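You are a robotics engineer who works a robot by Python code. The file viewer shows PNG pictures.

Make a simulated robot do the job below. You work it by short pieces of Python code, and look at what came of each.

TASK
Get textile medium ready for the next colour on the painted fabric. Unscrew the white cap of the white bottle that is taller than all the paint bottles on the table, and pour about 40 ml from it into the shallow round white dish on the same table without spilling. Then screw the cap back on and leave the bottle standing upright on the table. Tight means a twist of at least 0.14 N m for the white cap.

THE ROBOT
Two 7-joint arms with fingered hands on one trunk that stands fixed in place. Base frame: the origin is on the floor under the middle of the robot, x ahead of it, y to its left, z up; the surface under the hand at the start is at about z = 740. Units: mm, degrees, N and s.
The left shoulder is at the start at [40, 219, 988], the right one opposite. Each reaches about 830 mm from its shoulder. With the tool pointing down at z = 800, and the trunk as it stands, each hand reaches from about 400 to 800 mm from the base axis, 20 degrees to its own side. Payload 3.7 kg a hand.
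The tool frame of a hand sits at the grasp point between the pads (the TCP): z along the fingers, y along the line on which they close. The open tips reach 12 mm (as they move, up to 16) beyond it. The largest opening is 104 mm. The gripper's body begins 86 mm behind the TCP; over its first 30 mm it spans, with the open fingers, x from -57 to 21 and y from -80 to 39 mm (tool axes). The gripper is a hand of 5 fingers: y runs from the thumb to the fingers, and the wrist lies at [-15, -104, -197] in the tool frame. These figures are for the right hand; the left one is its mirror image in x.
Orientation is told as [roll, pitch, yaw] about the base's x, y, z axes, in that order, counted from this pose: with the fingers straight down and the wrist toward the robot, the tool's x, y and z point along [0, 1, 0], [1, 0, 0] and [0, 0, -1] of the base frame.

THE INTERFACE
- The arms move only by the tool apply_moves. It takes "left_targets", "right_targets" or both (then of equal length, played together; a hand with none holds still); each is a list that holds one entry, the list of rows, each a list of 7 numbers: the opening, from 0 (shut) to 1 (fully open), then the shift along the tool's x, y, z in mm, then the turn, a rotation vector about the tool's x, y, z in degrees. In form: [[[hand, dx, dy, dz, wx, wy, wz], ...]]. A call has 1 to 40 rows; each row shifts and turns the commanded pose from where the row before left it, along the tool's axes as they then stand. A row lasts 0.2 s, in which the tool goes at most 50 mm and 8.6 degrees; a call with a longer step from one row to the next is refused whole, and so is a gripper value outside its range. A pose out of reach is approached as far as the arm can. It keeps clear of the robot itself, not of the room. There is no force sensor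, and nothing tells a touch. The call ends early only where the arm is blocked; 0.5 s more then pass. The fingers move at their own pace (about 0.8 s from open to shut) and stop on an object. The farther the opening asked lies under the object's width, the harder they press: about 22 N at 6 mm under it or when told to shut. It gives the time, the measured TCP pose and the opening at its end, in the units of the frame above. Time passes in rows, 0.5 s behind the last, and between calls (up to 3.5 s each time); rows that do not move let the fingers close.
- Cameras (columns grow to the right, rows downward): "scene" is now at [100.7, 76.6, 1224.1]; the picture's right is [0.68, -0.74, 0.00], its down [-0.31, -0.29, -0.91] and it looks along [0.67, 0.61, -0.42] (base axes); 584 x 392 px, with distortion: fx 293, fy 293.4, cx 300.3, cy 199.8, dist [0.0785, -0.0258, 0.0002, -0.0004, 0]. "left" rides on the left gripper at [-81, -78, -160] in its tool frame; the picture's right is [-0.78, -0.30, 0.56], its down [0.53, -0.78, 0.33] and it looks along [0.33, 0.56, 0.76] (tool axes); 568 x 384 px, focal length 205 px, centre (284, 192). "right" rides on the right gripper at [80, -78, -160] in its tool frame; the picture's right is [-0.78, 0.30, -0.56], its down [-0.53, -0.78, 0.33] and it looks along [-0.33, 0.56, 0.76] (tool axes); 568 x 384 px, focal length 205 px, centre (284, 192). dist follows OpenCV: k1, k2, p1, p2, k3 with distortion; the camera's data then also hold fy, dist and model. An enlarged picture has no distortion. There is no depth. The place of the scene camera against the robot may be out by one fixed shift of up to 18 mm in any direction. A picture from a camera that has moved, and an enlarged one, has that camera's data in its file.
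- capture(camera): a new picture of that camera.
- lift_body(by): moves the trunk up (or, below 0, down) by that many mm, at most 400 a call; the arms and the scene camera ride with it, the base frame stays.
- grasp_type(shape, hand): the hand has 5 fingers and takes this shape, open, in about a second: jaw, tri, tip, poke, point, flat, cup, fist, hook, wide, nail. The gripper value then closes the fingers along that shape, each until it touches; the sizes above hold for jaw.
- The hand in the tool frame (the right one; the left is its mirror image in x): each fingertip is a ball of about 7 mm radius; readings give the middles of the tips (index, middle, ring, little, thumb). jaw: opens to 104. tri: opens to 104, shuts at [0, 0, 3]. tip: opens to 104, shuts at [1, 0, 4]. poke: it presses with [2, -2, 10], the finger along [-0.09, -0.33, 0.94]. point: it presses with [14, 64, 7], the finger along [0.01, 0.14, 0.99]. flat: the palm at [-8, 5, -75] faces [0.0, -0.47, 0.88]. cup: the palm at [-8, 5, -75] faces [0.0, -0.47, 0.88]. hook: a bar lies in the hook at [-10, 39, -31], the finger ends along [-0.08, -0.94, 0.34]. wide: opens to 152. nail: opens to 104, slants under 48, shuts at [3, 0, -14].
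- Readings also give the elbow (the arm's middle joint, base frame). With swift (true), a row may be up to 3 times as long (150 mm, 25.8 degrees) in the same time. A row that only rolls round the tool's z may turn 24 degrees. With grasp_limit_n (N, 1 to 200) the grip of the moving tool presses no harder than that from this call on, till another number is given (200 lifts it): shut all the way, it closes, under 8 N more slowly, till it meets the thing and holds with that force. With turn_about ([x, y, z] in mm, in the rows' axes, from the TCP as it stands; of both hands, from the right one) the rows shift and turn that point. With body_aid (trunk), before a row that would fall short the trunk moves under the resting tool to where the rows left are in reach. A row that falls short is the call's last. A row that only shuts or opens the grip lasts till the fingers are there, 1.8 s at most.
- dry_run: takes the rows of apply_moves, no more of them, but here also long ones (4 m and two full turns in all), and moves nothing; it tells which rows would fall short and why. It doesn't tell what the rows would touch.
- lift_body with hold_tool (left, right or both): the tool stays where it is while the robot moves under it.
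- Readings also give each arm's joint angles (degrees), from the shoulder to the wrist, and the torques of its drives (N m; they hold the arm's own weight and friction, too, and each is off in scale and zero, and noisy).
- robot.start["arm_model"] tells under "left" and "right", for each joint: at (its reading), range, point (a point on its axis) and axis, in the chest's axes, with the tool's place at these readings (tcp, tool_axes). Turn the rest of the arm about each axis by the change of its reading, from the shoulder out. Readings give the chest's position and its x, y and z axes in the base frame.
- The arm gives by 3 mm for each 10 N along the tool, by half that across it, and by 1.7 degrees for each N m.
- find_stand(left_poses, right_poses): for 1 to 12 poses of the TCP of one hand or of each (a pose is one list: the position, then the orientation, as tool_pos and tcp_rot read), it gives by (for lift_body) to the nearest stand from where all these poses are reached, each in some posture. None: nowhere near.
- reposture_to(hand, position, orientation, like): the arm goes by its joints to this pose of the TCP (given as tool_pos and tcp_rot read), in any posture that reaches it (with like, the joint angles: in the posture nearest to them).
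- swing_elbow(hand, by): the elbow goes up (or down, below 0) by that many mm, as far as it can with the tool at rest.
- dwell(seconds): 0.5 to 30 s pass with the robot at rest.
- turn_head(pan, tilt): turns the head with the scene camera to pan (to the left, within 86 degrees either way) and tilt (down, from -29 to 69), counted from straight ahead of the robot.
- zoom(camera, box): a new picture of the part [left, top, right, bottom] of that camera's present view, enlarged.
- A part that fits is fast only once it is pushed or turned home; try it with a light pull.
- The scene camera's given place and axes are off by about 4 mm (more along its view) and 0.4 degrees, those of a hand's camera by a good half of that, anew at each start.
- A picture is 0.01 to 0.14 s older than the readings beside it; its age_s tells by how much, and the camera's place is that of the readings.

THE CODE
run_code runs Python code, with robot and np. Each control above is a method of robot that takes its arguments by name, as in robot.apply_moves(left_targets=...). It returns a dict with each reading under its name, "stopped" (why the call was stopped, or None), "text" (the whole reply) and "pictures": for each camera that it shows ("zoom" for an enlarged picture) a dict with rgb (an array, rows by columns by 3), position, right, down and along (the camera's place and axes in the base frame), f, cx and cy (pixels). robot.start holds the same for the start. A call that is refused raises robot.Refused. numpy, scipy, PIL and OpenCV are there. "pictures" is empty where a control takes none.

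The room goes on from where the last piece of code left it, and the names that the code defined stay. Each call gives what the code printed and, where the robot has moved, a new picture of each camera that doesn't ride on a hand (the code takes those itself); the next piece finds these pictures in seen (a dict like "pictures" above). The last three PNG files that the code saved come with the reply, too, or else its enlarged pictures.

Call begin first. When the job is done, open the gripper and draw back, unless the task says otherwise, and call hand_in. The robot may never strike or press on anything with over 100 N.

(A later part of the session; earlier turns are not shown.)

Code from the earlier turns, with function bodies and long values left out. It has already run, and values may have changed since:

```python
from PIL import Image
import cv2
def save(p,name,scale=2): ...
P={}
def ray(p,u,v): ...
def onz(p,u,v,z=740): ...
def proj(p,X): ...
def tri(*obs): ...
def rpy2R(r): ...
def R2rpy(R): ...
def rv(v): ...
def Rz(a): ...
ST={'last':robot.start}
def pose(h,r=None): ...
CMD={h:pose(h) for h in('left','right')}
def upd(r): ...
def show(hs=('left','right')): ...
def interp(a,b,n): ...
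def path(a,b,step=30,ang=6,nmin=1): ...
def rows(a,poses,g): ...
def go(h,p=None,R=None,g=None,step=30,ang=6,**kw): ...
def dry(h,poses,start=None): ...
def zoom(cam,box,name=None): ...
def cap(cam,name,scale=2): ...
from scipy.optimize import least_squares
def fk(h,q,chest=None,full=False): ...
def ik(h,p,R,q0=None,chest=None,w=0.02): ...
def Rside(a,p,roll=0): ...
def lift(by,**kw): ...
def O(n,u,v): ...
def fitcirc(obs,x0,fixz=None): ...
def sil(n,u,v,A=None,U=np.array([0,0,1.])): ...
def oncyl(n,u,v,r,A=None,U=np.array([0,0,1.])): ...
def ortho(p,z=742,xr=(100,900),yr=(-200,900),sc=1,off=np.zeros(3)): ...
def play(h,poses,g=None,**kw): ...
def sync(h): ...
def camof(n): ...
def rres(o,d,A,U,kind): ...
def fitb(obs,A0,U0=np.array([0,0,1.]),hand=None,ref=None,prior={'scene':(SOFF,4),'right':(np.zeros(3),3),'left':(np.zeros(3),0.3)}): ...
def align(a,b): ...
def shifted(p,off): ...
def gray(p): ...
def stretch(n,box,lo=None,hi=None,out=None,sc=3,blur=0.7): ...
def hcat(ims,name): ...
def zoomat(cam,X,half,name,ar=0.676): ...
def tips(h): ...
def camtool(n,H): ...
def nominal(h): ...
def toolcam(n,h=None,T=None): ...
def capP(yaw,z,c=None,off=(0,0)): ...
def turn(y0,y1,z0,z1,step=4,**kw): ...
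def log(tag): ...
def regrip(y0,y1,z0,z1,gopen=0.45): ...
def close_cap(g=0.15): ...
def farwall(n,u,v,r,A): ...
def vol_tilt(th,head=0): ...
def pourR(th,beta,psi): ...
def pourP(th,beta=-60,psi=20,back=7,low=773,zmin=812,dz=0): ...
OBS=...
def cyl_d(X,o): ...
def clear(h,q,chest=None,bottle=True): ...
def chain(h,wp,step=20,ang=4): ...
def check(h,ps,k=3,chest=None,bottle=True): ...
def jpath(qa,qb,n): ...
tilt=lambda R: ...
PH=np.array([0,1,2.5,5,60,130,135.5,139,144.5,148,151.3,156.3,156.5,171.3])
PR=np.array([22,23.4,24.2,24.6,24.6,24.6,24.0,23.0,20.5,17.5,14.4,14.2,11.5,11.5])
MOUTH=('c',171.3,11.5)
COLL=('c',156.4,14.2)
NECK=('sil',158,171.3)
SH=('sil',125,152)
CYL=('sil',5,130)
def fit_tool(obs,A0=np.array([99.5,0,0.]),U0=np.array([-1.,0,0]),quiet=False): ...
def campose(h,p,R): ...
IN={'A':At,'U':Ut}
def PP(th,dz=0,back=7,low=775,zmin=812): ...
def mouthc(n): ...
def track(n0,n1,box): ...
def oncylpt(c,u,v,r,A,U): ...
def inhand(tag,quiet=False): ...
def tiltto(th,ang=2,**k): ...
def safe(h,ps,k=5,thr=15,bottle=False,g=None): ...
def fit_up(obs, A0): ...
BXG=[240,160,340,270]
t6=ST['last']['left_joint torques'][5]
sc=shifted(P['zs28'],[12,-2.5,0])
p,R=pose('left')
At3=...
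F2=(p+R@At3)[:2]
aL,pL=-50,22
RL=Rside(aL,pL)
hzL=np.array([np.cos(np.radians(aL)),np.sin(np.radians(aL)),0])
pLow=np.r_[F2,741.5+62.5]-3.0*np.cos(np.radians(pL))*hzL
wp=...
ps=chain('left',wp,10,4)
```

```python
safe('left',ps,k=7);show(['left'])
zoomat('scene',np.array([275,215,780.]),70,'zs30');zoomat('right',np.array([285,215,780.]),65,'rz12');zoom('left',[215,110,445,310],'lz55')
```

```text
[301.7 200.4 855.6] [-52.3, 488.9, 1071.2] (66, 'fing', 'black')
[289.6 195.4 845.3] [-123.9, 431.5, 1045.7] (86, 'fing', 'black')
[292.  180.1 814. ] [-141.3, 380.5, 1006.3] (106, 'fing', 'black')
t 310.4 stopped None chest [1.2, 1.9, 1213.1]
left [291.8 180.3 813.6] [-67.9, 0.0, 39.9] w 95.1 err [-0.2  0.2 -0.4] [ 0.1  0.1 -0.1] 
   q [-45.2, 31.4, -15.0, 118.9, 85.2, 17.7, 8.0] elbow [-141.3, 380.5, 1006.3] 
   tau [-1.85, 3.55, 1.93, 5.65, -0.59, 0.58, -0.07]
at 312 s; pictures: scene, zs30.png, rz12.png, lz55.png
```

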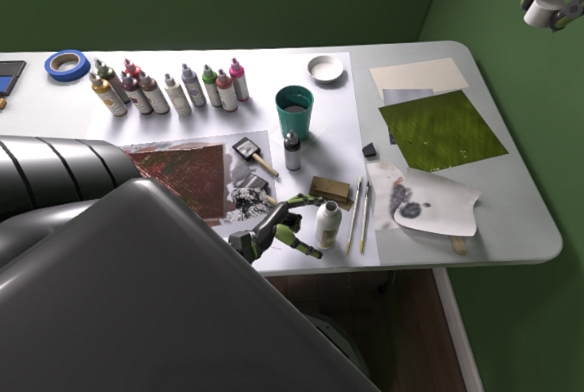

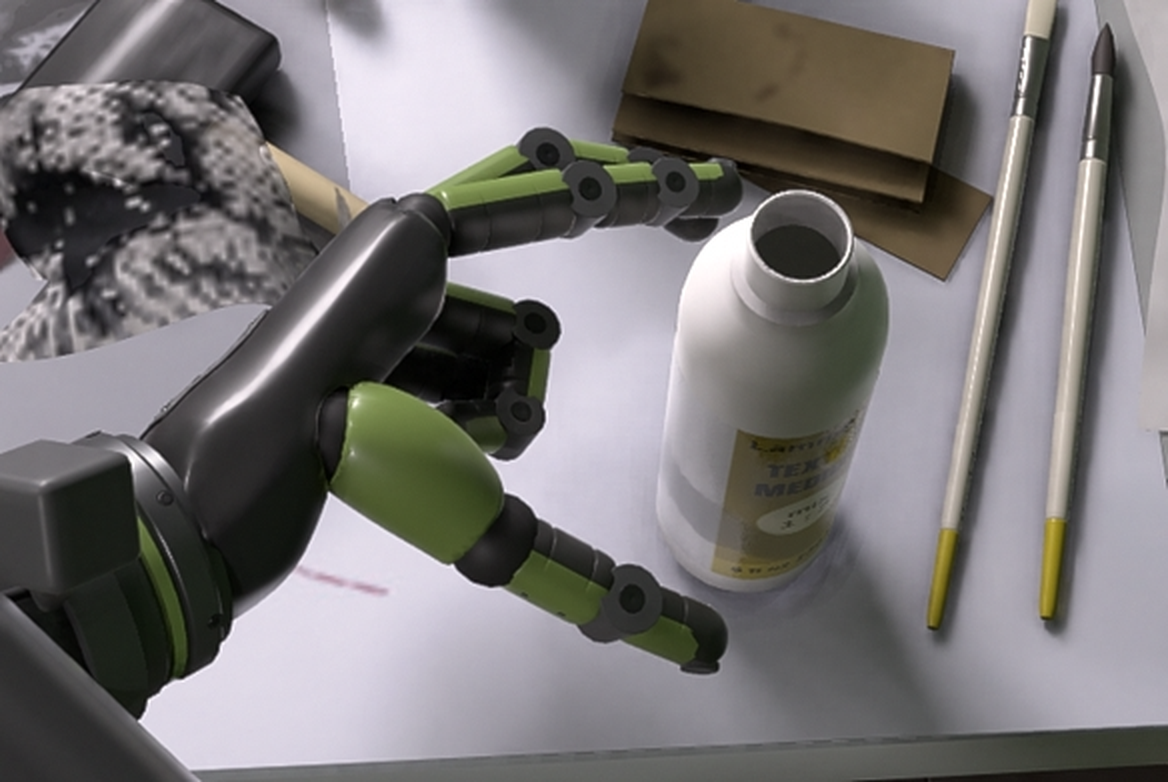

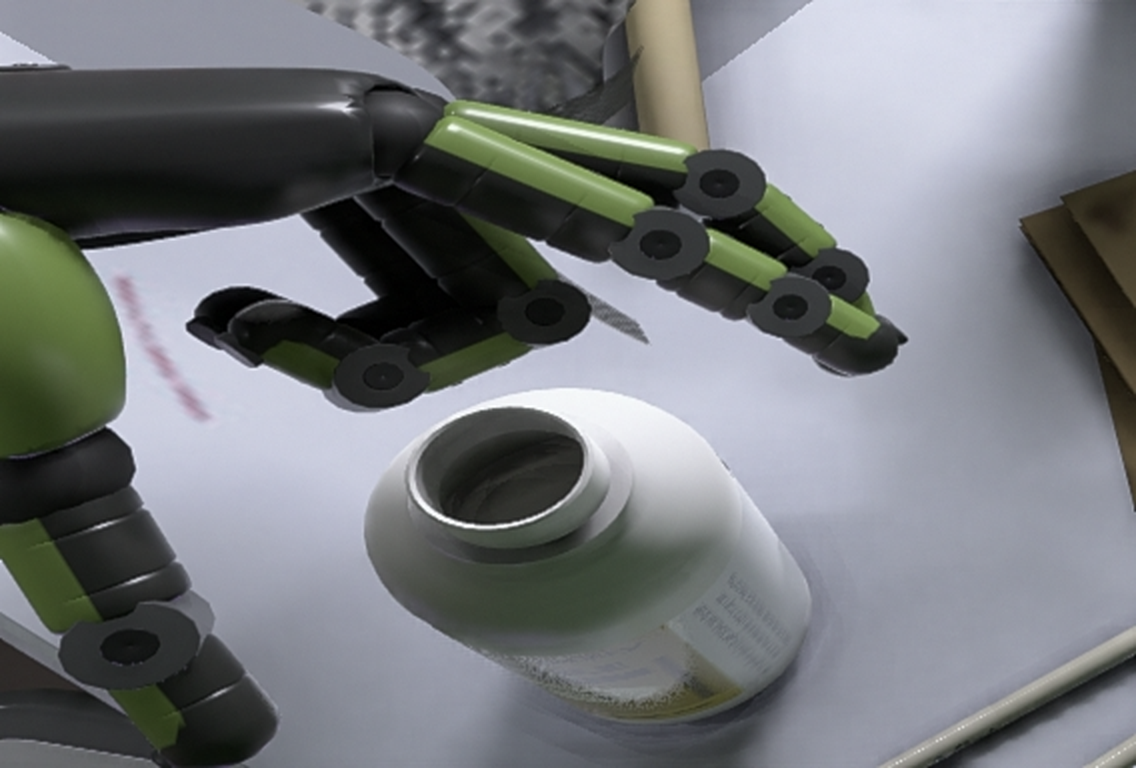

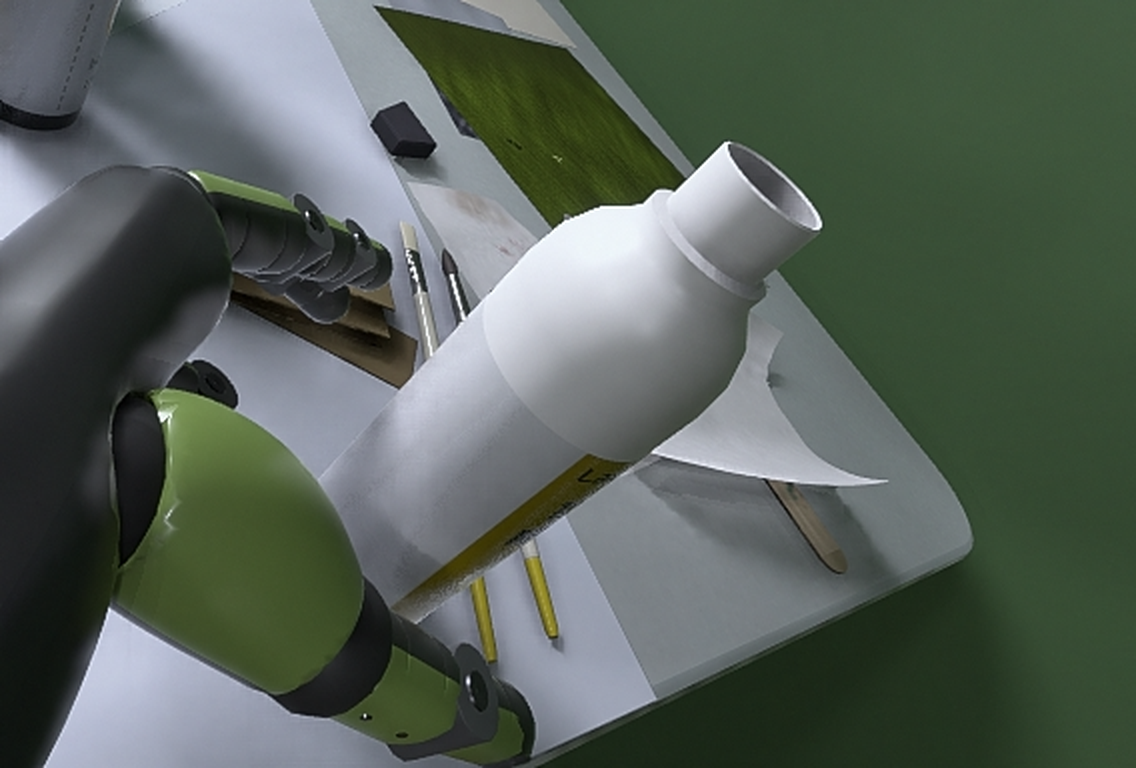

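```python
p,R=pose('left')
At3,Ut3=fit_up([('lz55',MOUTH,[(728,141),(822,228),(775,165),(765,202)]),('lz55',NECK,[(680,186),(705,163),(770,275),(800,250)]),('lz55',COLL,[(662,189),(762,296)]),('lz55',CYL,[(325,470),(400,392),(480,306),(430,612),(520,546),(620,474)]),('lz55',('c',114.7,24.6),[(484,330),(520,402),(580,450)])],R.T@(np.r_[F2,741.5]-p))
print('base',p+R@At3)
d=At3+61*Ut3-np.array([0,0,3.3]);print('move',R@d,'to',CMD['left'][0]+R@d,'planned',pLow)
if np.linalg.norm(CMD['left'][0]+R@d-pLow)<7:
    go('left',CMD['left'][0]+R@d,step=5,g=0.7);show(['left'])
    BXP=[225,105,425,290];zoom('left',BXP,'lz56')
    play('left',[CMD['left']]*8,g=[0.62,0.56,0.52,0.49,0.46,0.42,0.38,0.3]);show(['left']);print(ST['last']['left_fingertips'])
    zoom('left',BXP,'lz57');zoomat('scene',np.array([275,215,780.]),70,'zs31')
```

```text
res [ 0.1  0.1  0.4  0.3  0.1 -0.   0.5  0.5 -0.2 -0.1  0.6 -0.1 -0.3 -0.2 -0.2  0.1 -0.2  0.2 -0.2]
base [303.3 165.6 741.8]
move [  9.6 -12.3  -9.6] to [301.6 167.7 804.4] planned [301.  169.3 804. ]
t 314.8 stopped None chest [0.5, 1.4, 1211.4]
left [303.  168.9 804.1] [-67.9, 0.0, 39.9] w 74.5 err [ 1.4  1.2 -0.3] [ 0.1  0.1 -0.1] 
   q [-42.1, 28.6, -16.2, 116.6, 86.5, 16.5, 4.9] elbow [-135.5, 366.4, 991.5] 
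   tau [-1.36, 2.89, 1.97, 5.88, -0.54, 0.53, -0.07]
t 317.1 stopped None chest [0.4, 1.6, 1211.4]
left [302.9 169.2 803.9] [-67.9, 0.0, 39.9] w 40.1 err [ 1.3  1.5 -0.5] [ 0.1  0.1 -0.1] 
   q [-42.2, 28.6, -16.2, 116.6, 86.5, 16.5, 5.0] elbow [-135.5, 366.4, 991.5] 
   tau [-1.49, 3.13, 2.26, 6.07, -0.53, 0.52, -0.04]
[[-8.5, 28.7, 4.6], [8.7, 28.9, 3.4], [25.1, -7.5, -62.6], [35.8, -8.8, -68.4], [-0.7, -28.1, 3.2]]
at 317 s; pictures: scene, lz56.png, lz57.png, zs31.png
```

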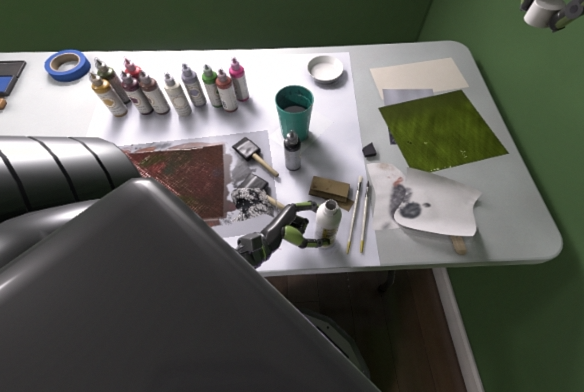

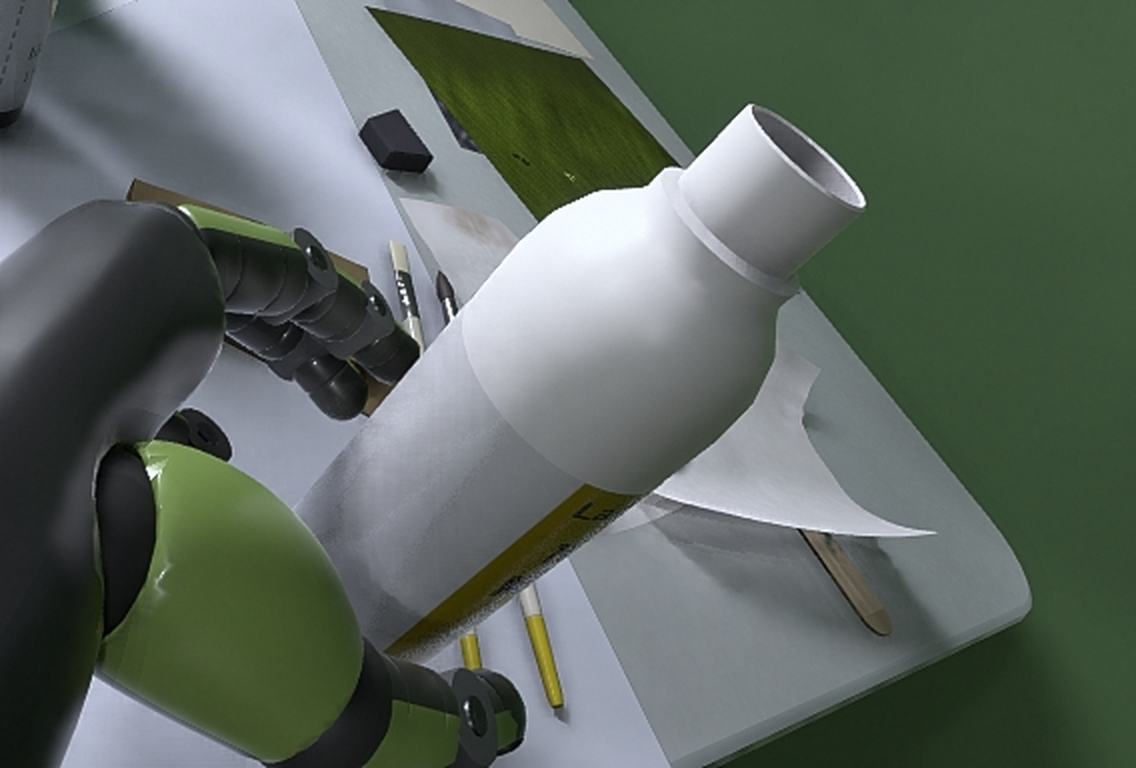

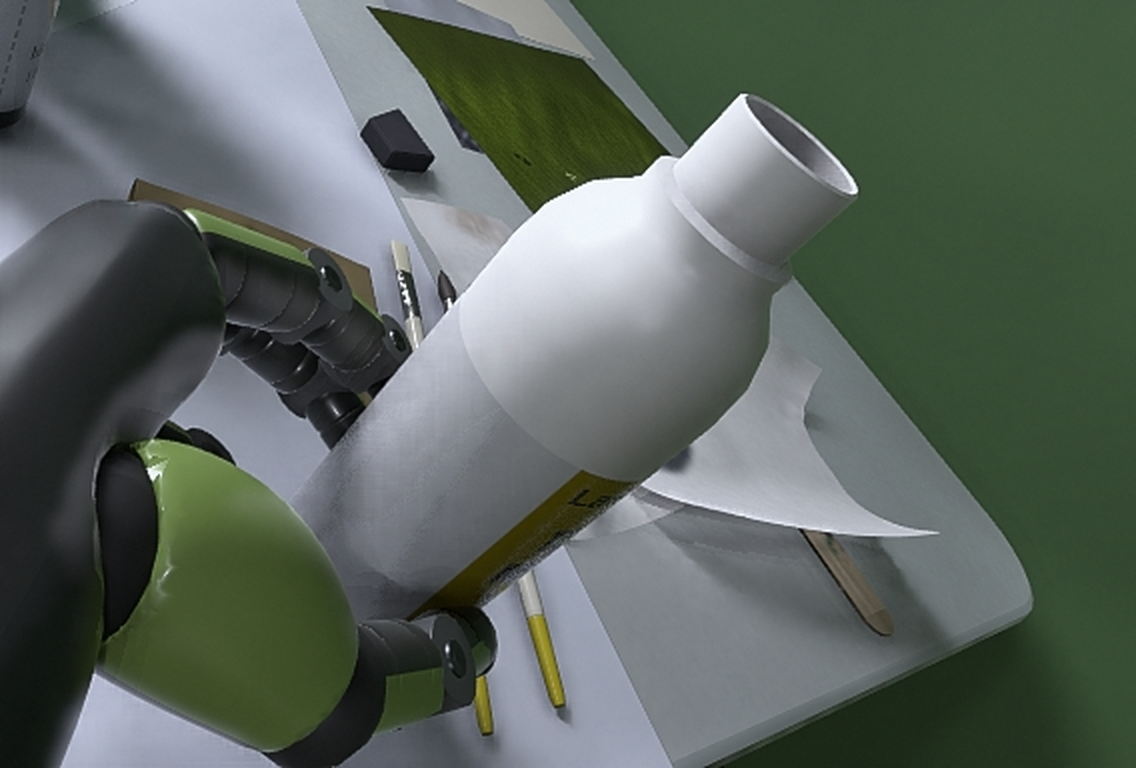

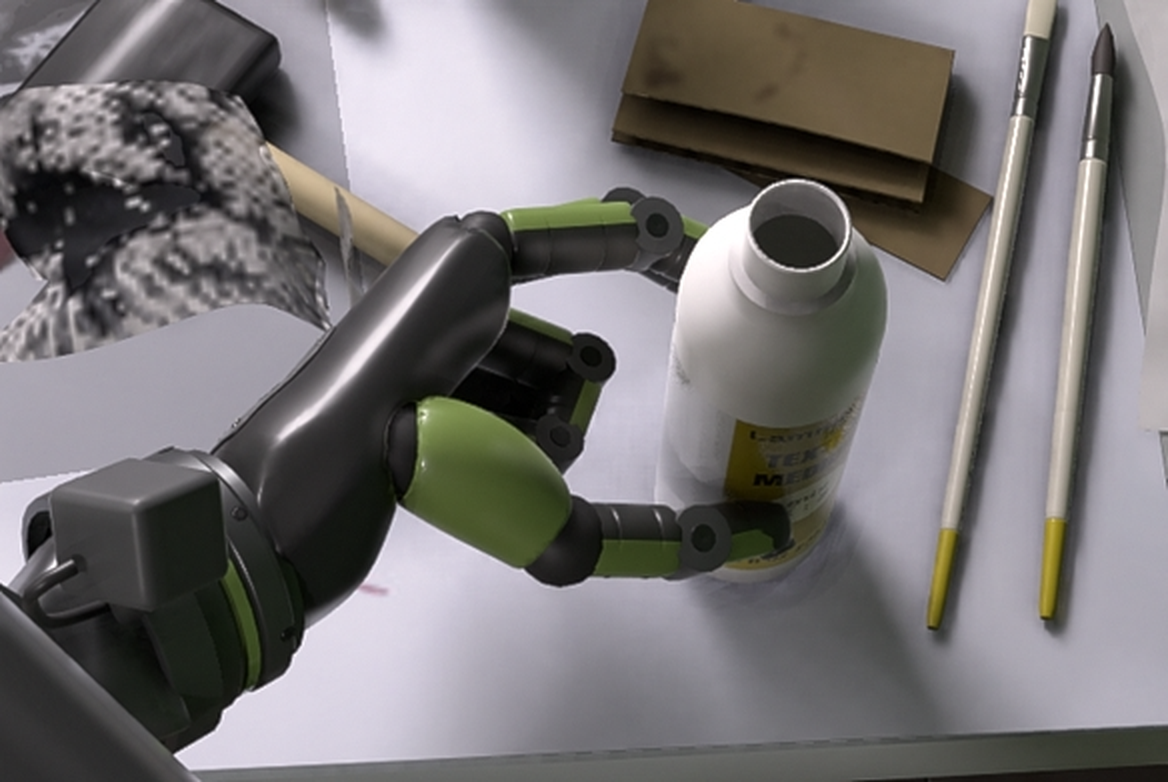

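```python
from scipy.ndimage import map_coordinates
LLOW=CMD['left']
def model_edges(c,A,U):
    o=c['position'];pts=[];tan=[]
    def silpt(h,s):
        r=np.interp(h,PH,PR);dr=(np.interp(h+0.5,PH,PR)-np.interp(h-0.5,PH,PR))
        C=A+h*U;v=o-C;vz=v@U;vr=v-vz*U;D_=np.linalg.norm(vr);e1=vr/D_;e2=np.cross(U,e1)
        ca=np.clip((r+dr*vz)/D_,-1,1);return C+r*(ca*e1+s*np.sqrt(1-ca*ca)*e2)
    for s in(-1,1):
        for h in list(np.arange(82,131,4.))+[161,163,165,167,169]:
            pts.append(silpt(h,s));tan.append(U)
    v=o-(A+171.3*U);e1=v-(v@U)*U;e1/=np.linalg.norm(e1);e2=np.cross(U,e1)
    for h,r,angs in[(171.3,11.5,np.arange(100,261,13)),(171.3,10.4,np.arange(-70,71,14)),(114.7,24.6,np.arange(-60,61,12))]:
        for a in np.radians(angs):
            pts.append(A+h*U+r*(np.cos(a)*e1+np.sin(a)*e2));tan.append(-np.sin(a)*e1+np.cos(a)*e2)
    pts=np.array(pts);uv=proj(c,pts);t=proj(c,pts+0.3*np.array(tan))-uv;t/=np.linalg.norm(t,axis=1)[:,None]
    return uv,np.c_[-t[:,1],t[:,0]]
PIN=np.array([0,0,3.3])
def edgefit(n,A,U,draw=None):
    c=toolcam(n);im=cv2.GaussianBlur(P[n]['rgb'].astype(np.float32),(0,0),0.7)
    e1=np.array([0,1.,0]);e2=np.cross(U,e1);e2/=np.linalg.norm(e2);h0=(PIN-A)@U;G=A+h0*U
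    def un(x):
        V=U+e1*np.radians(x[0])+e2*np.radians(x[1]);V/=np.linalg.norm(V);return G+e1*x[2]+e2*x[3]+U*x[4]-h0*V,V
    x=np.zeros(5)
    for W in(14,8,4,3):
        uv,nn=model_edges(c,*un(x));s=np.arange(-W,W+0.01,0.25);Q=uv[:,None]+nn[:,None]*s[None,:,None]-0.5
        pr=np.stack([map_coordinates(im[...,k],[Q[...,1],Q[...,0]],order=1,mode='nearest') for k in range(3)],-1)
        g=np.linalg.norm(np.gradient(pr,axis=1),axis=2)*4;j=(np.minimum(g,25)*np.exp(-0.5*(s/W)**2)+1e-3*g).argmax(1)
        for i in range(len(j)):
            a,b=max(0,j[i]-5),j[i]+6;j[i]=a+g[i,a:b].argmax()
        ok=g[np.arange(len(j)),j]>2.0;tg=uv+nn*s[j][:,None]
        f=lambda x:np.r_[(((model_edges(c,*un(x))[0]-tg)*nn).sum(1))[ok],x[2]*0.5,x[3]*1.5,x[4]*0.5]
        sol=least_squares(f,x,loss='cauchy',f_scale=0.6);x=sol.x
    A2,U2=un(x);inl=(np.abs(sol.fun[:-3])<1).sum()/len(ok)
    if draw:
        I=cv2.resize(P[n]['rgb'].astype(np.uint8),None,fx=2,fy=2,interpolation=cv2.INTER_CUBIC)
        for u,v in model_edges(c,A2,U2)[0]*2:cv2.circle(I,(int(u),int(v)),2,(255,0,0),-1)
        Image.fromarray(I).save(draw)
    return A2,U2,inl
def inhand(tag,draw=None):
    P['lp'+tag]=robot.zoom(camera='left',box=BXP)['pictures']['zoom']
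    A,U,inl=edgefit('lp'+tag,IN['A'],IN['U'],draw);ch=np.degrees(np.arccos(min(1,U@IN['U'])))
    Rm=pose('left')[1];th=np.degrees(np.arccos((CMD['left'][1]@U)[2]));m=pose('left')[0]+Rm@(A+171.3*U)
    print('t',ST['last']['time'],'inl %.2f'%inl,'chg %.2f'%ch,'ang y %.2f pitch %.2f'%(np.degrees(np.arcsin(U[1])),np.degrees(np.arctan2(-U[2],-U[0]))),'h %.1f'%((PIN-A)@U),'TILT %.1f (%.1f)'%(th,np.degrees(np.arccos((Rm@U)[2]))),'mouth',m,'w',ST['last']['left_grip_width'])
    if inl<0.5 or ch>3: raise RuntimeError('tracker surprise')
    IN.update(A=A,U=U);return th
U=RL.T@np.array([0,0,1.]);IN.update(A=PIN-61*U,U=U)
print(edgefit('lz56',IN['A'],IN['U']))
inhand('0')
go('left',CMD['left'][0]+[0,0,15],step=4);inhand('1',draw='a.png');print(ST['last']['left_fingertips'])
```

```text
(array([56.4, -0.5, 25.9]), array([-0.9, -0. , -0.4]), np.float64(0.971830985915493))
t 317.1 inl 0.92 chg 0.41 ang y -0.40 pitch 22.09 h 60.5 TILT 0.4 (0.4) mouth [305.6 167.9 913.5] w 40.1
t 318.3 inl 0.89 chg 0.45 ang y -0.71 pitch 21.75 h 60.7 TILT 0.7 (0.8) mouth [304.9 165.1 928.3] w 39.6
[[-8.5, 28.7, 4.6], [8.7, 28.9, 3.4], [24.9, -5.3, -65.3], [37.3, -6.0, -69.6], [-0.7, -28.1, 3.2]]
at 318 s; pictures: scene, a.png
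```

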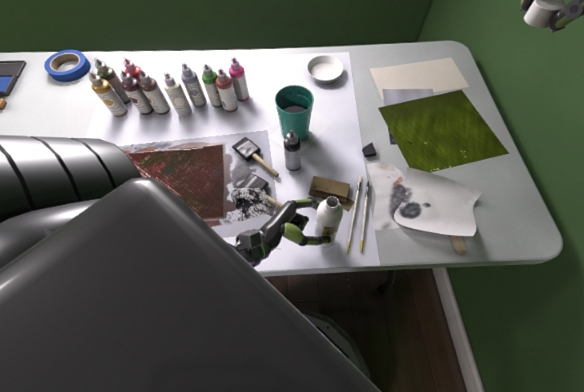

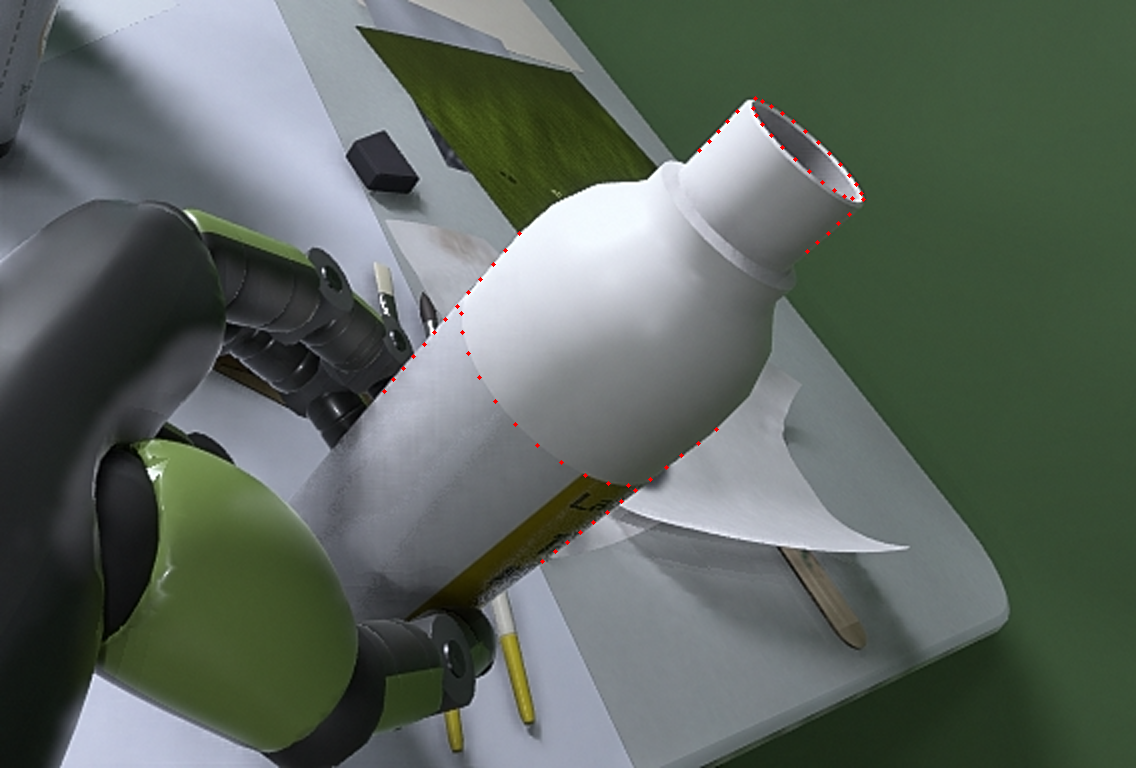

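```python
D=np.array([729.6,523.4])
def clear(h,q,chest=None,bottle=True):
    p,R,pts,ax=fk(h,q,chest,True);S=[]
    for t in np.linspace(0,1,6):S.append(('fore',pts[3]*(1-t)+pts[5]*t,52))
    S+=[('elbow',pts[3],65),('wrist',pts[5]+ax[5]*25,50),('wrist',pts[5]-ax[5]*25,50),('flange',pts[6],48),('palm',p+R@[20,-25,-105],42),('fing',p+R@[25,35,-45],35),('cam',p+R@[-81,-78,-160],35)]
    if bottle:S+=[('bottle',p+R@(IN['A']+IN['U']*x),28) for x in(15,60,110,150)]
    best=min((cyl_d(X,o)-r,n,o[0]) for n,X,r in S for o in OBS)
    return round(best[0]),best[1],best[2]
for cz in(1000,1070):
  for BETA,PSI in[(-52,15),(-57,15),(-60,20),(-55,20),(-50,10)]:
    q=np.array([60,50,-30,40,80,-40,20.]);out=[]
    for th,dz in[(0,130),(35,60),(66,0),(78,0),(84,0),(92,0)]:
        p,R=PP(th,dz);q,e1,e2=ik('left',p,R,q,[2,2,cz]);out.append((round(q[3]),round(e1),clear('left',q,[2,2,cz])))
    print(cz,BETA,PSI,out)
```

```text
1000 -52 15 [(46, 0, (92, 'wrist', 'pink')), (45, 0, (89, 'palm', 'pink')), (44, 0, (59, 'fore', 'cup')), (41, 0, (46, 'fore', 'cup')), (39, 0, (38, 'wrist', 'cup')), (35, 0, (41, 'wrist', 'cup'))]
1000 -57 15 [(35, 0, (85, 'wrist', 'pink')), (35, 0, (93, 'palm', 'pink')), (37, 0, (63, 'fore', 'cup')), (37, 0, (48, 'fore', 'cup')), (35, 0, (40, 'fore', 'cup')), (34, 0, (42, 'wrist', 'cup'))]
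1000 -60 20 [(39, 0, (87, 'wrist', 'pink')), (38, 0, (89, 'flange', 'pink')), (42, 0, (55, 'fore', 'cup')), (42, 0, (37, 'wrist', 'cup')), (42, 0, (25, 'wrist', 'cup')), (41, 0, (24, 'wrist', 'cup'))]
1000 -55 20 [(48, 0, (89, 'fore', 'cup')), (48, 0, (88, 'palm', 'pink')), (48, 0, (50, 'wrist', 'cup')), (46, 0, (31, 'wrist', 'cup')), (45, 0, (20, 'wrist', 'cup')), (43, 0, (22, 'wrist', 'cup'))]
1000 -50 10 [(41, 0, (87, 'wrist', 'pink')), (40, 0, (92, 'palm', 'pink')), (37, 0, (68, 'fore', 'cup')), (33, 0, (58, 'fore', 'cup')), (29, 0, (53, 'fore', 'cup')), (22, 0, (56, 'fore', 'black'))]
1070 -52 15 [(45, 0, (90, 'wrist', 'pink')), (45, 0, (89, 'palm', 'pink')), (40, 0, (64, 'wrist', 'cup')), (36, 0, (47, 'wrist', 'cup')), (33, 0, (37, 'wrist', 'cup')), (29, 0, (40, 'wrist', 'cup'))]
1070 -57 15 [(34, 0, (83, 'wrist', 'pink')), (35, 0, (93, 'palm', 'pink')), (33, 0, (69, 'flange', 'pink')), (31, 0, (52, 'wrist', 'cup')), (28, 0, (41, 'wrist', 'cup')), (26, 0, (41, 'wrist', 'cup'))]
1070 -60 20 [(38, 0, (85, 'wrist', 'pink')), (38, 0, (89, 'flange', 'pink')), (37, 0, (58, 'wrist', 'cup')), (36, 0, (36, 'wrist', 'cup')), (35, 0, (23, 'wrist', 'cup')), (34, 0, (22, 'wrist', 'cup'))]
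1070 -55 20 [(47, 0, (93, 'wrist', 'pink')), (48, 0, (88, 'palm', 'pink')), (44, 0, (48, 'wrist', 'cup')), (41, 0, (30, 'wrist', 'cup')), (39, 0, (19, 'wrist', 'cup')), (37, 0, (20, 'wrist', 'cup'))]
1070 -50 10 [(40, 0, (85, 'wrist', 'pink')), (41, 0, (92, 'palm', 'pink')), (34, 0, (73, 'palm', 'pink')), (28, 0, (65, 'wrist', 'cup')), (22, 0, (56, 'wrist', 'cup')), (8, 1, (59, 'wrist', 'cup'))]
at 318 s; pictures: none, as the robot has not moved
```

```python
BETA,PSI=-53,13
wpC2=[([300,185,850],Rside(-55,22)),([285,260,905],Rside(-72,22)),([280,410,990],Rside(-70,22)),([440,520,1040],Rside(-50,22)),([600,530,1060],Rside(-38,22))]
ps=chain('left',wpC2,22,4);check('left',ps,k=3);t=dry('left',ps);print(len(ps),t[:200])
```

```text
[300.8 176.4 834.7] [-45.2  32.6 -12.5 123.1  99.1  14.1  -4.9] 0.0 [-137.5  386.1 1008.5] (100, 'fing', 'black')
[294. 215. 872.] [-51.8  55.5  -6.9 126.6  84.7  17.6  25.4] 0.0 [ -90.2  479.  1084.4] (72, 'fing', 'black')
[285. 260. 905.] [-64.   54.5  18.  123.9  -4.2  16.  120.2] 0.2 [-112.4  480.8 1116.8] (52, 'fing', 'black')
[283.1 316.2 936.9] [-64.   44.   34.9 121.3 -39.1  30.  159.2] 0.0 [-150.4  447.7 1101.2] (63, 'fing', 'black')
[281.2 372.5 968.8] [-64.   42.5  46.8 116.1 -40.6  41.2 167. ] 0.0 [-155.3  443.8 1101.8] (78, 'bottle', 'black')
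[296. 421. 995.] [-64.   46.   53.2 109.9 -37.6  44.7 170. ] 0.3 [-142.1  458.4 1110.2] (93, 'bottle', 'black')
[ 344.  454. 1010.] [-64.   54.1  52.7 105.1 -31.7  36.6 170. ] 1.4 [-110.   485.3 1125.7] (93, 'bottle', 'black')
[ 392.  487. 1025.] [-64.   62.2  52.2  99.9 -25.5  29.2 170. ] 2.0 [ -74.6  507.  1142.7] (89, 'bottle', 'cup')
[ 440.  520. 1040.] [-64.   70.5  51.5  93.9 -19.1  22.4 170. ] 2.2 [ -36.   523.2 1161.3] (101, 'bottle', 'cup')
[ 500.   523.8 1047.5] [-64.   81.2  48.5  90.5 -11.4  12.4 170. ] 0.7 [  15.7  534.7 1185.6] (108, 'bottle', 'cup')
[ 560.   527.5 1055. ] [-64.   93.2  44.   84.3  26.8   5.8 141.4] 0.1 [  75.1  534.9 1213.3] (126, 'bottle', 'cup')
[ 600.  530. 1060.] [-64.  102.3  39.2  78.5  77.    6.6  99.5] 0.1 [ 119.1  526.1 1233.4] (146, 'bottle', 'cup')
33 every row is in reach
left fingertips at the last pose, as now bent (base frame): [[624.0, 547.0, 1067.0], [618.0, 552.0, 1051.0], [543.0, 568.0, 1062.0], [535.0, 573.0, 1052.0], [586.0, 506.0, 1059.0
at 318 s; pictures: scene
```

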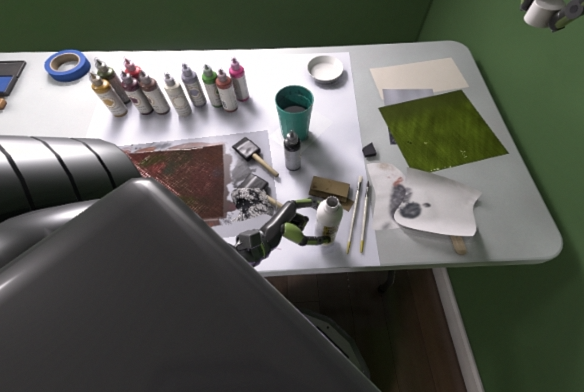

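```python
qn=np.array(ST['last']['left_joint angles'])
def btilt(R): return np.degrees(np.arccos((R@IN['U'])[2]))
def ikw(p,R,q0,w=0.15,chest=None):
    q,_,_=ik('left',p,R,q0,chest,w=w*8);q,_,_=ik('left',p,R,q,chest,w=w);return ik('left',p,R,q,chest)
keys=[([300,185,850],Rside(-55,22),[-30,45,-25,122,75,18,20]),([285,260,905],Rside(-72,22),[-10,78,-45,122,60,25,55]),([290,410,990],Rside(-65,22),[20,92,-60,112,55,22,80]),([440,520,1040],Rside(-45,22),[35,85,-48,98,55,0,85]),([600,530,1060],Rside(-35,22),[40,62,-28,80,60,-22,70])]
qs=[qn]
for p,R,q0 in keys:
    q,e1,e2=ikw(np.array(p,float),R,np.array(q0,float));qs.append(q);print(q,round(e1,1),fk('left',q,full=True)[2][3])
qq=[qa+(qb-qa)*i/n for qa,qb,n in zip(qs[:-1],qs[1:],(3,6,8,9,8)) for i in range(1,n+1)]
off=CMD['left'][0]-fk('left',qn)[0]
def orth(R):
    U_,_,Vt=np.linalg.svd(R);return U_@Vt
ps=[(fk('left',q)[0]+off,orth(fk('left',q)[1])) for q in qq]
print([round(btilt(R)) for p,R in ps]);print([clear('left',q)[0] for q in qq]);print(max(np.linalg.norm(a[0]-b[0]) for a,b in zip(ps,ps[1:])))
print(dry('left',ps)[:200])
```

```text
[-42.7  48.3 -19.9 125.6 100.5  25.2   2.9] 0.0 [ -92.7  451.2 1040.7]
[-17.   94.7 -55.4 124.   77.3  45.7  52.3] 0.0 [  54.1  536.4 1218. ]
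[ 18.1 114.7 -85.9 114.4  60.3  53.5  88.3] 0.0 [   6.5  515.4 1321.6]
[ 31.1 107.1 -70.   99.9  67.4  24.7 103.2] 0.0 [   7.4  527.5 1280.6]
[ 23.2  74.3 -23.5  81.4  68.9 -15.8  83.5] 0.0 [  94.   522.2 1133.6]
[1, 1, 1, 1, 2, 2, 2, 2, 1, 1, 1, 1, 1, 1, 1, 1, 1, 1, 2, 2, 2, 3, 2, 2, 1, 1, 3, 4, 5, 6, 6, 5, 3, 1]
[102, 97, 93, 92, 88, 81, 70, 59, 52, 46, 44, 48, 56, 55, 61, 74, 90, 83, 79, 79, 79, 76, 77, 82, 91, 103, 101, 104, 110, 119, 128, 136, 142, 146]
30.871974007726426
every row is in reach
left fingertips at the last pose, as now bent (base frame): [[623.0, 548.0, 1069.0], [617.0, 554.0, 1053.0], [541.0, 566.0, 1064.0], [533.0, 570.0, 1054.0], [587.0, 505.0, 1061.0
at 318 s; pictures: scene
```

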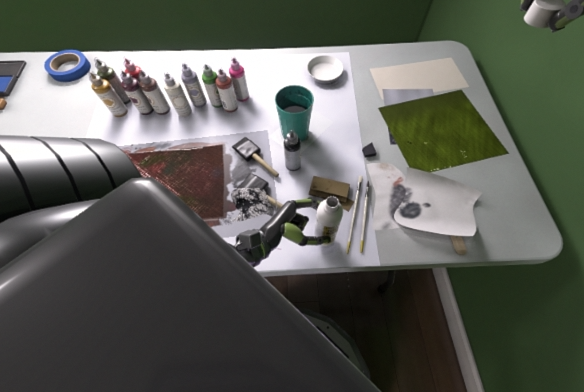

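```python
play('left',ps[:9]);show(['left']);inhand('2')
play('left',ps[9:17]);show(['left']);inhand('3',draw='a.png');print(clear('left',ST['last']['left_joint angles']))
print(dry('left',ps[17:])[:200])
```

```text
t 320.9 stopped None chest [1.8, 1.8, 1216.8]
left [285.7 260.  906.1] [-67.9, 0.2, 17.9] w 39.8 err [ 0.4  0.  -0.6] [ 0.   0.2 -0.1] 
   q [-63.6, 105.9, -17.7, 123.9, 85.3, 59.6, 49.1] elbow [119.6, 527.3, 1233.3] 
   tau [5.46, 4.04, 3.47, 2.37, -0.68, 1.36, -0.04]
t 320.9 inl 0.89 chg 0.67 ang y -0.54 pitch 22.41 h 60.9 TILT 0.7 (0.5) mouth [ 287.2  258.6 1015.2] w 39.8
t 323.0 stopped None chest [2.8, 1.5, 1212.1]
left [291.4 411.1 990.3] [-68.2, 0.0, 24.7] w 39.8 err [ 1.1  1.1 -1.4] [-0.2 -0.1 -0.3] 
   q [-38.6, 125.5, -57.4, 114.8, 82.4, 83.6, 77.6] elbow [155.5, 487.2, 1339.8] 
   tau [6.46, 9.17, 1.04, -0.68, -0.1, 1.56, -0.07]
t 323.0 inl 0.92 chg 0.24 ang y -0.69 pitch 22.60 h 61.0 TILT 0.9 (1.1) mouth [ 292.   410.5 1099.4] w 39.8
(90, 'bottle', 'black')
every row is in reach
left fingertips at the last pose, as now bent (base frame): [[622.0, 549.0, 1068.0], [617.0, 554.0, 1053.0], [541.0, 567.0, 1064.0], [533.0, 570.0, 1054.0], [587.0, 505.0, 1061.0
at 323 s; pictures: scene, a.png
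```

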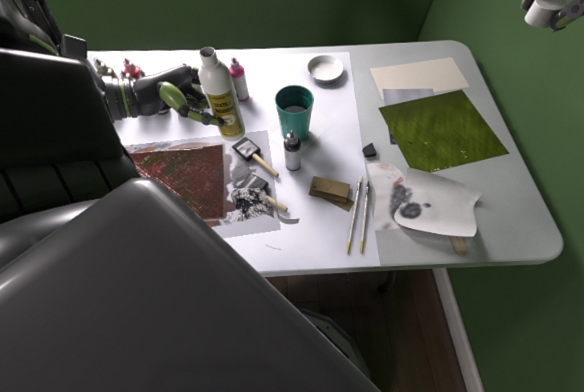

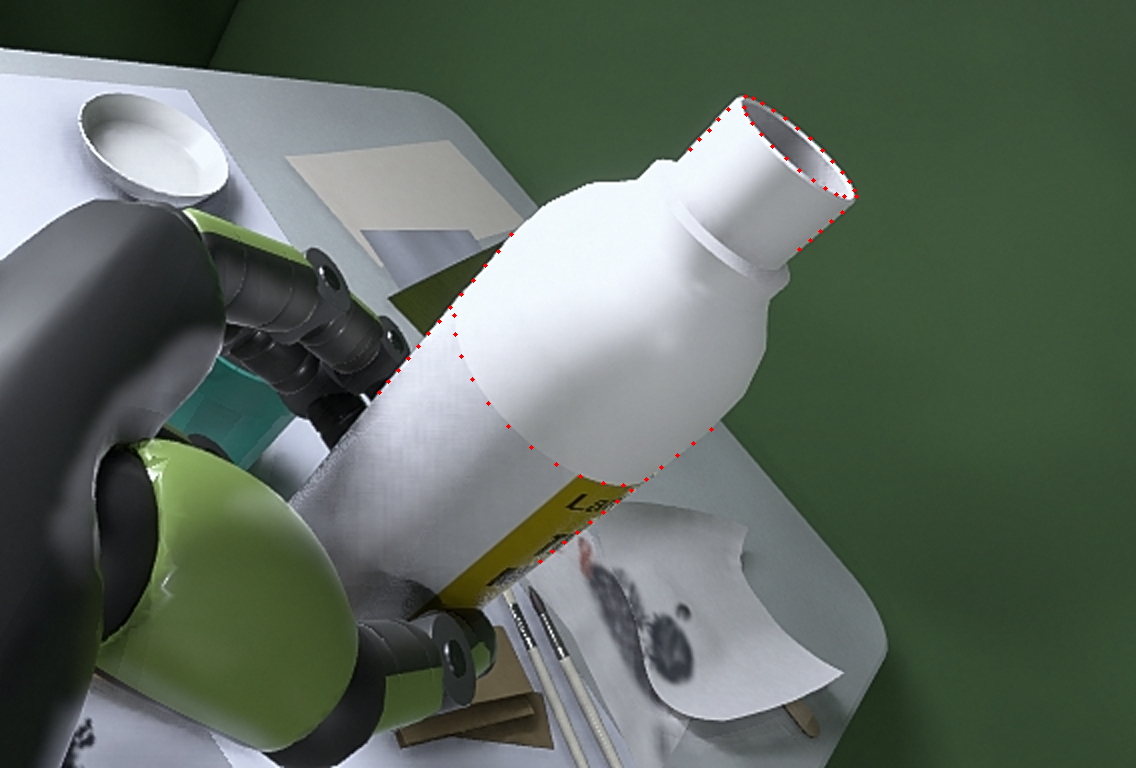

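```python
play('left',ps[17:26]);show(['left']);inhand('4')
r=upd(robot.swing_elbow(hand='left',by=-100));show(['left']);print({k:v for k,v in r.items() if k not in robot.start});inhand('5')
```

```text
t 325.3 stopped None chest [3.8, 3.7, 1211.5]
left [ 442.4  522.3 1041.9] [-68.0, 0.1, 45.1] w 39.8 err [2.1 2.3 0.2] [-0.1  0.1  0.1] 
   q [-35.0, 131.6, -45.3, 100.6, 103.5, 64.5, 98.6] elbow [167.5, 466.3, 1366.8] 
   tau [9.58, 9.68, 2.04, -3.75, 0.31, 1.49, 0.02]
t 325.3 inl 0.92 chg 0.36 ang y -0.33 pitch 22.65 h 61.0 TILT 0.7 (0.7) mouth [ 443.8  522.2 1150.9] w 39.8
t 327.8 stopped None chest [1.2, 4.2, 1211.7]
left [ 441.4  522.4 1041. ] [-68.0, 0.0, 44.9] w 39.8 err [ 1.1  2.4 -0.7] [-0.   0.  -0.1] 
   q [41.7, 106.7, -76.7, 100.4, 61.1, 21.1, 107.2] elbow [-6.2, 529.1, 1269.8] 
   tau [4.86, 9.97, 8.39, -1.17, 0.27, 1.46, -0.05]
{}
t 327.8 inl 0.85 chg 0.11 ang y -0.26 pitch 22.74 h 60.9 TILT 0.8 (0.8) mouth [ 442.2  522.6 1150.2] w 39.8
at 328 s; pictures: scene, 433_zoom.png, 435_zoom.png
```

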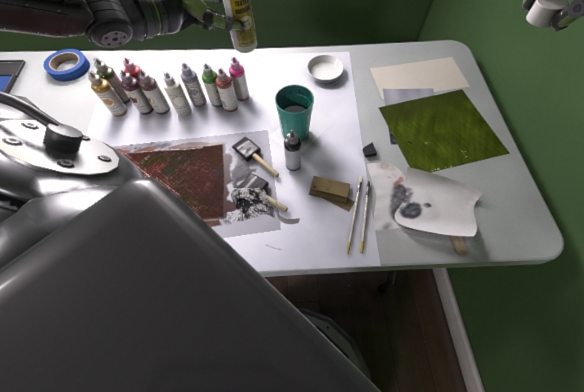

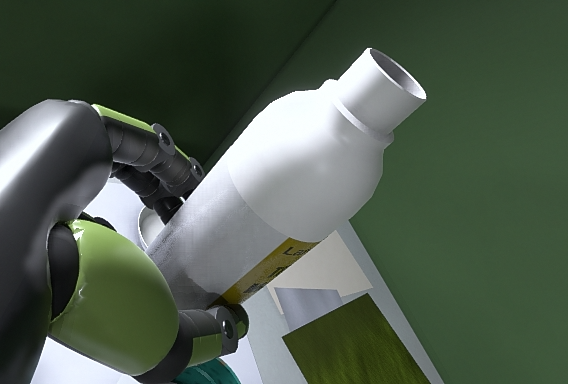

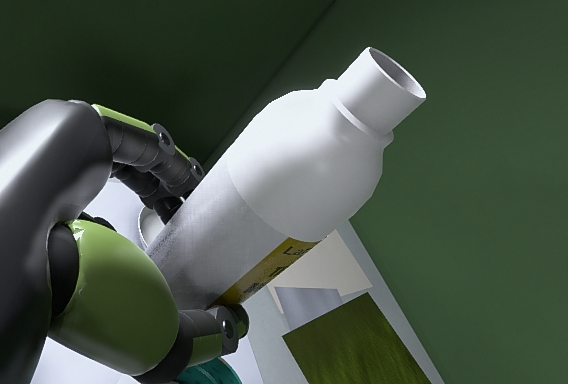

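```python
r=upd(robot.swing_elbow(hand='left',by=-120));show(['left']);print({k:v for k,v in r.items() if k not in robot.start})
qn=np.array(ST['last']['left_joint angles'])
if qn[5]<0:
    r=lift(-160,hold_tool='left');show();print({k:v for k,v in r.items() if k not in robot.start})
inhand('6',draw='a.png')
```

```text
t 330.0 stopped None chest [2.2, 3.2, 1206.1]
left [ 441.1  522.1 1040.8] [-68.0, 0.0, 44.9] w 39.8 err [ 0.8  2.1 -0.9] [-0.   0.  -0.1] 
   q [92.5, 108.2, -111.1, 100.8, -2.2, 12.0, 160.2] elbow [-42.7, 525.2, 1196.4] 
   tau [4.97, -1.16, 9.2, 0.32, 0.28, 0.24, -0.04]
{'left hand out of reach, approached as far as the arm can': 'row 1'}
t 330.0 inl 0.86 chg 0.08 ang y -0.19 pitch 22.71 h 60.9 TILT 0.7 (0.7) mouth [ 442.1  522.3 1150. ] w 39.8
at 330 s; pictures: scene, a.png
```

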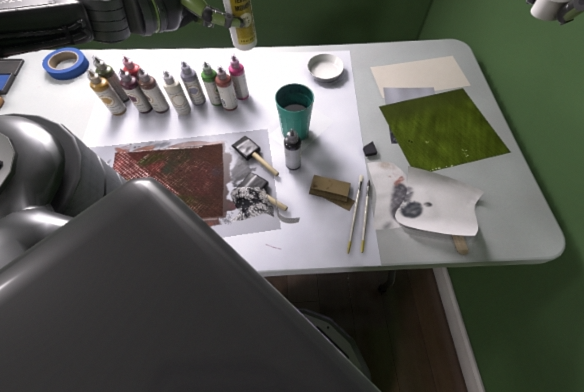

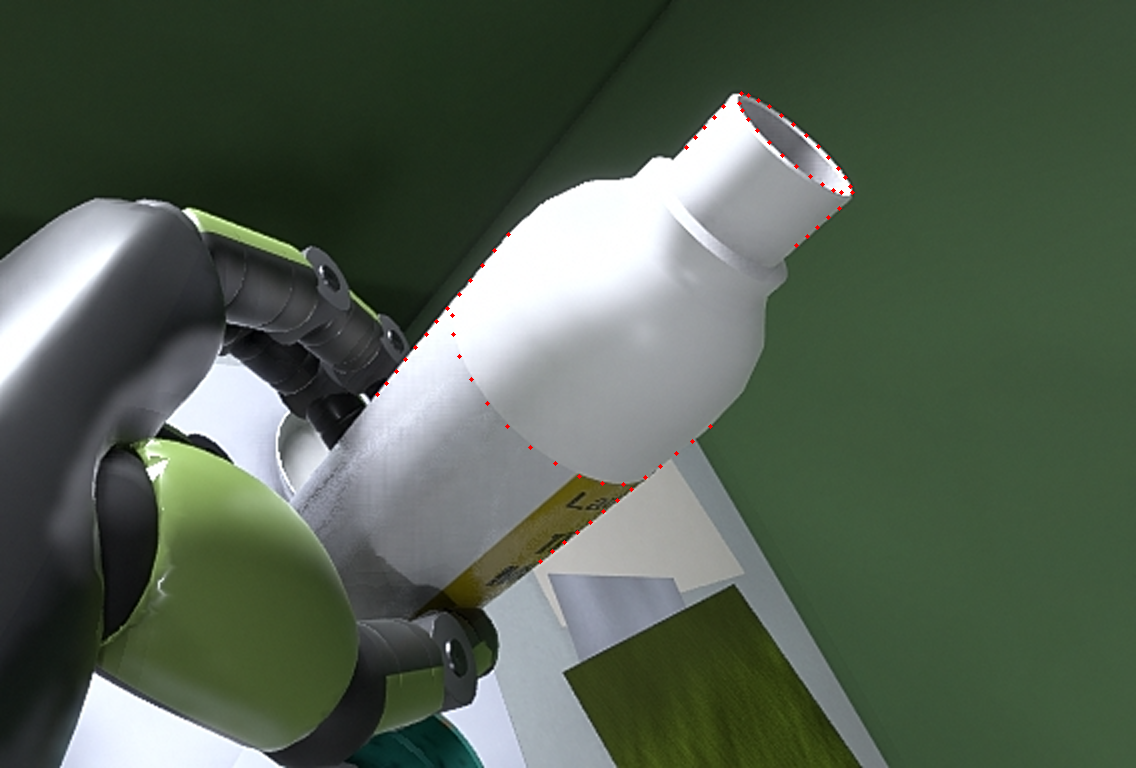

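```python
r=upd(robot.swing_elbow(hand='left',by=75));show(['left'])
r=lift(-155,hold_tool='left');show();print({k:v for k,v in r.items() if k not in robot.start})
inhand('7')
qn=np.array(ST['last']['left_joint angles'])
def jpath(qa,qb,n):
    off=CMD['left'][0]-fk('left',qa)[0];dR=CMD['left'][1]@fk('left',qa)[1].T
    return [(fk('left',qa+(qb-qa)*i/n)[0]+off,orth(dR@fk('left',qa+(qb-qa)*i/n)[1])) for i in range(1,n+1)]
for q0 in([60,48,-20,40,80,-45,20],[65,55,-45,40,90,-35,30]):
    qt,e1,e2=ik('left',*PP(0,160),q0=q0);js=jpath(qn,qt,20)
    print(qt,round(e1,1),[round(btilt(R)) for p,R in js],min(clear('left',qn+(qt-qn)*i/10) for i in range(11)))
    a=js[-1];ps=list(js)
    for b in[PP(35,70),PP(60,10),PP(80),PP(92)]:ps+=path(a,b,45,8);a=b
    print(len(ps),dry('left',ps)[:200])
```

```text
t 332.1 stopped None chest [1.8, 3.0, 1206.2]
left [ 440.6  522.1 1041.5] [-68.0, -0.1, 45.0] w 39.8 err [ 0.3  2.1 -0.2] [ 0.1 -0.1 -0. ] 
   q [38.4, 107.6, -73.8, 100.8, 62.2, 21.6, 107.2] elbow [-3.5, 528.3, 1270.9] 
   tau [5.48, 10.68, 7.04, -0.93, 0.23, 1.43, -0.05]
t 335.0 stopped None chest [0.2, 2.5, 1050.3]
left [ 441.4  519.6 1040.4] [-67.9, 0.0, 45.0] w 39.8 err [ 1.1 -0.4 -1.3] [ 0.1  0.1 -0. ] 
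   q [20.6, 128.3, -50.0, 103.2, 52.2, 24.7, 137.9] elbow [-14.5, 475.8, 1227.4] 
   tau [5.6, 11.99, 6.43, -3.72, 0.5, 0.78, -0.08]
right [ 499.5   71.6 1041.5] [-0.1, 0.0, 55.5] w 21.9 err [0. 0. 0.] [0. 0. 0.] 
   q [101.6, 13.1, -70.6, 80.7, 88.5, -77.4, 14.8] elbow [346.7, -273.0, 1118.6] 
   tau [13.49, -0.12, 7.13, -0.42, -0.22, 0.8, -0.09]
{}
t 335.0 inl 0.89 chg 0.16 ang y -0.26 pitch 22.85 h 60.8 TILT 0.9 (0.8) mouth [ 442.1  519.9 1149.7] w 39.8
[ 68.8  46.7 -20.8  39.3  74.3 -44.   38.7] 0.0 [5, 10, 13, 16, 18, 20, 21, 21, 21, 20, 18, 16, 14, 12, 10, 7, 5, 3, 1, 0] (105, 'bottle', 'cup')
34 every row is in reach
left fingertips at the last pose, as now bent (base frame): [[686.0, 628.0, 817.0], [676.0, 639.0, 825.0], [647.0, 599.0, 886.0], [638.0, 604.0, 894.0], [638.0, 600.0, 809.0]]
[ 73.8  52.  -42.8  39.3  91.4 -37.4  40. ] 0.0 [5, 8, 11, 13, 15, 16, 16, 16, 15, 14, 12, 11, 9, 7, 6, 4, 3, 1, 0, 0] (97, 'palm', 'pink')
34 every row is in reach
left fingertips at the last pose, as now bent (base frame): [[686.0, 628.0, 818.0], [676.0, 639.0, 825.0], [647.0, 600.0, 886.0], [638.0, 605.0, 894.0], [638.0, 601.0, 809.0]]
at 335 s; pictures: scene, 442_zoom.png
```

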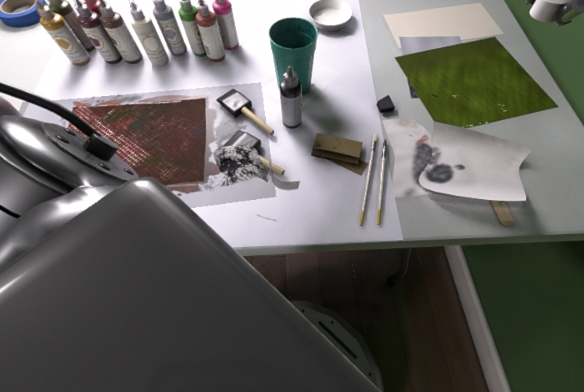

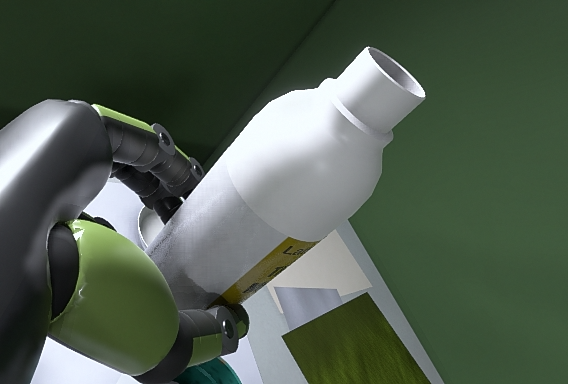

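```python
upd(robot.turn_head(pan=40,tilt=33))
play('left',js);show(['left']);print(clear('left',ST['last']['left_joint angles']))
inhand('8',draw='a.png')
ps=chain('left',[PP(35,70),PP(60,10),PP(80),PP(92)],30,6);print(len(ps),dry('left',ps)[:200])
```

```text
t 341.2 stopped None chest [3.0, 2.2, 1050.1]
left [716.8 540.4 996.6] [-67.1, 0.6, 49.9] w 38.8 err [0.4 1.3 0.8] [-0.2  0.2 -0.2] 
   q [-64.4, 136.9, 7.9, 39.7, 58.1, 28.4, 162.6] elbow [259.6, 433.0, 1132.5] 
   tau [18.68, 4.93, 3.74, -6.43, 0.64, 0.06, -0.08]
(114, 'wrist', 'pink')
t 341.2 inl 0.90 chg 0.49 ang y -0.73 pitch 22.72 h 60.9 TILT 0.4 (0.2) mouth [ 719.1  540.  1105.7] w 38.8
18 left hand would fall short: row 8, 9, 10, 11, 12, 13, 14, 15, 16, 17, 18 (row 8: joint 1, 2, 7 at its end (1 is at the shoulder); short by 16.0 mm and 5.0 degrees; another posture of the arm reaches t
at 341 s; pictures: scene, a.png
```

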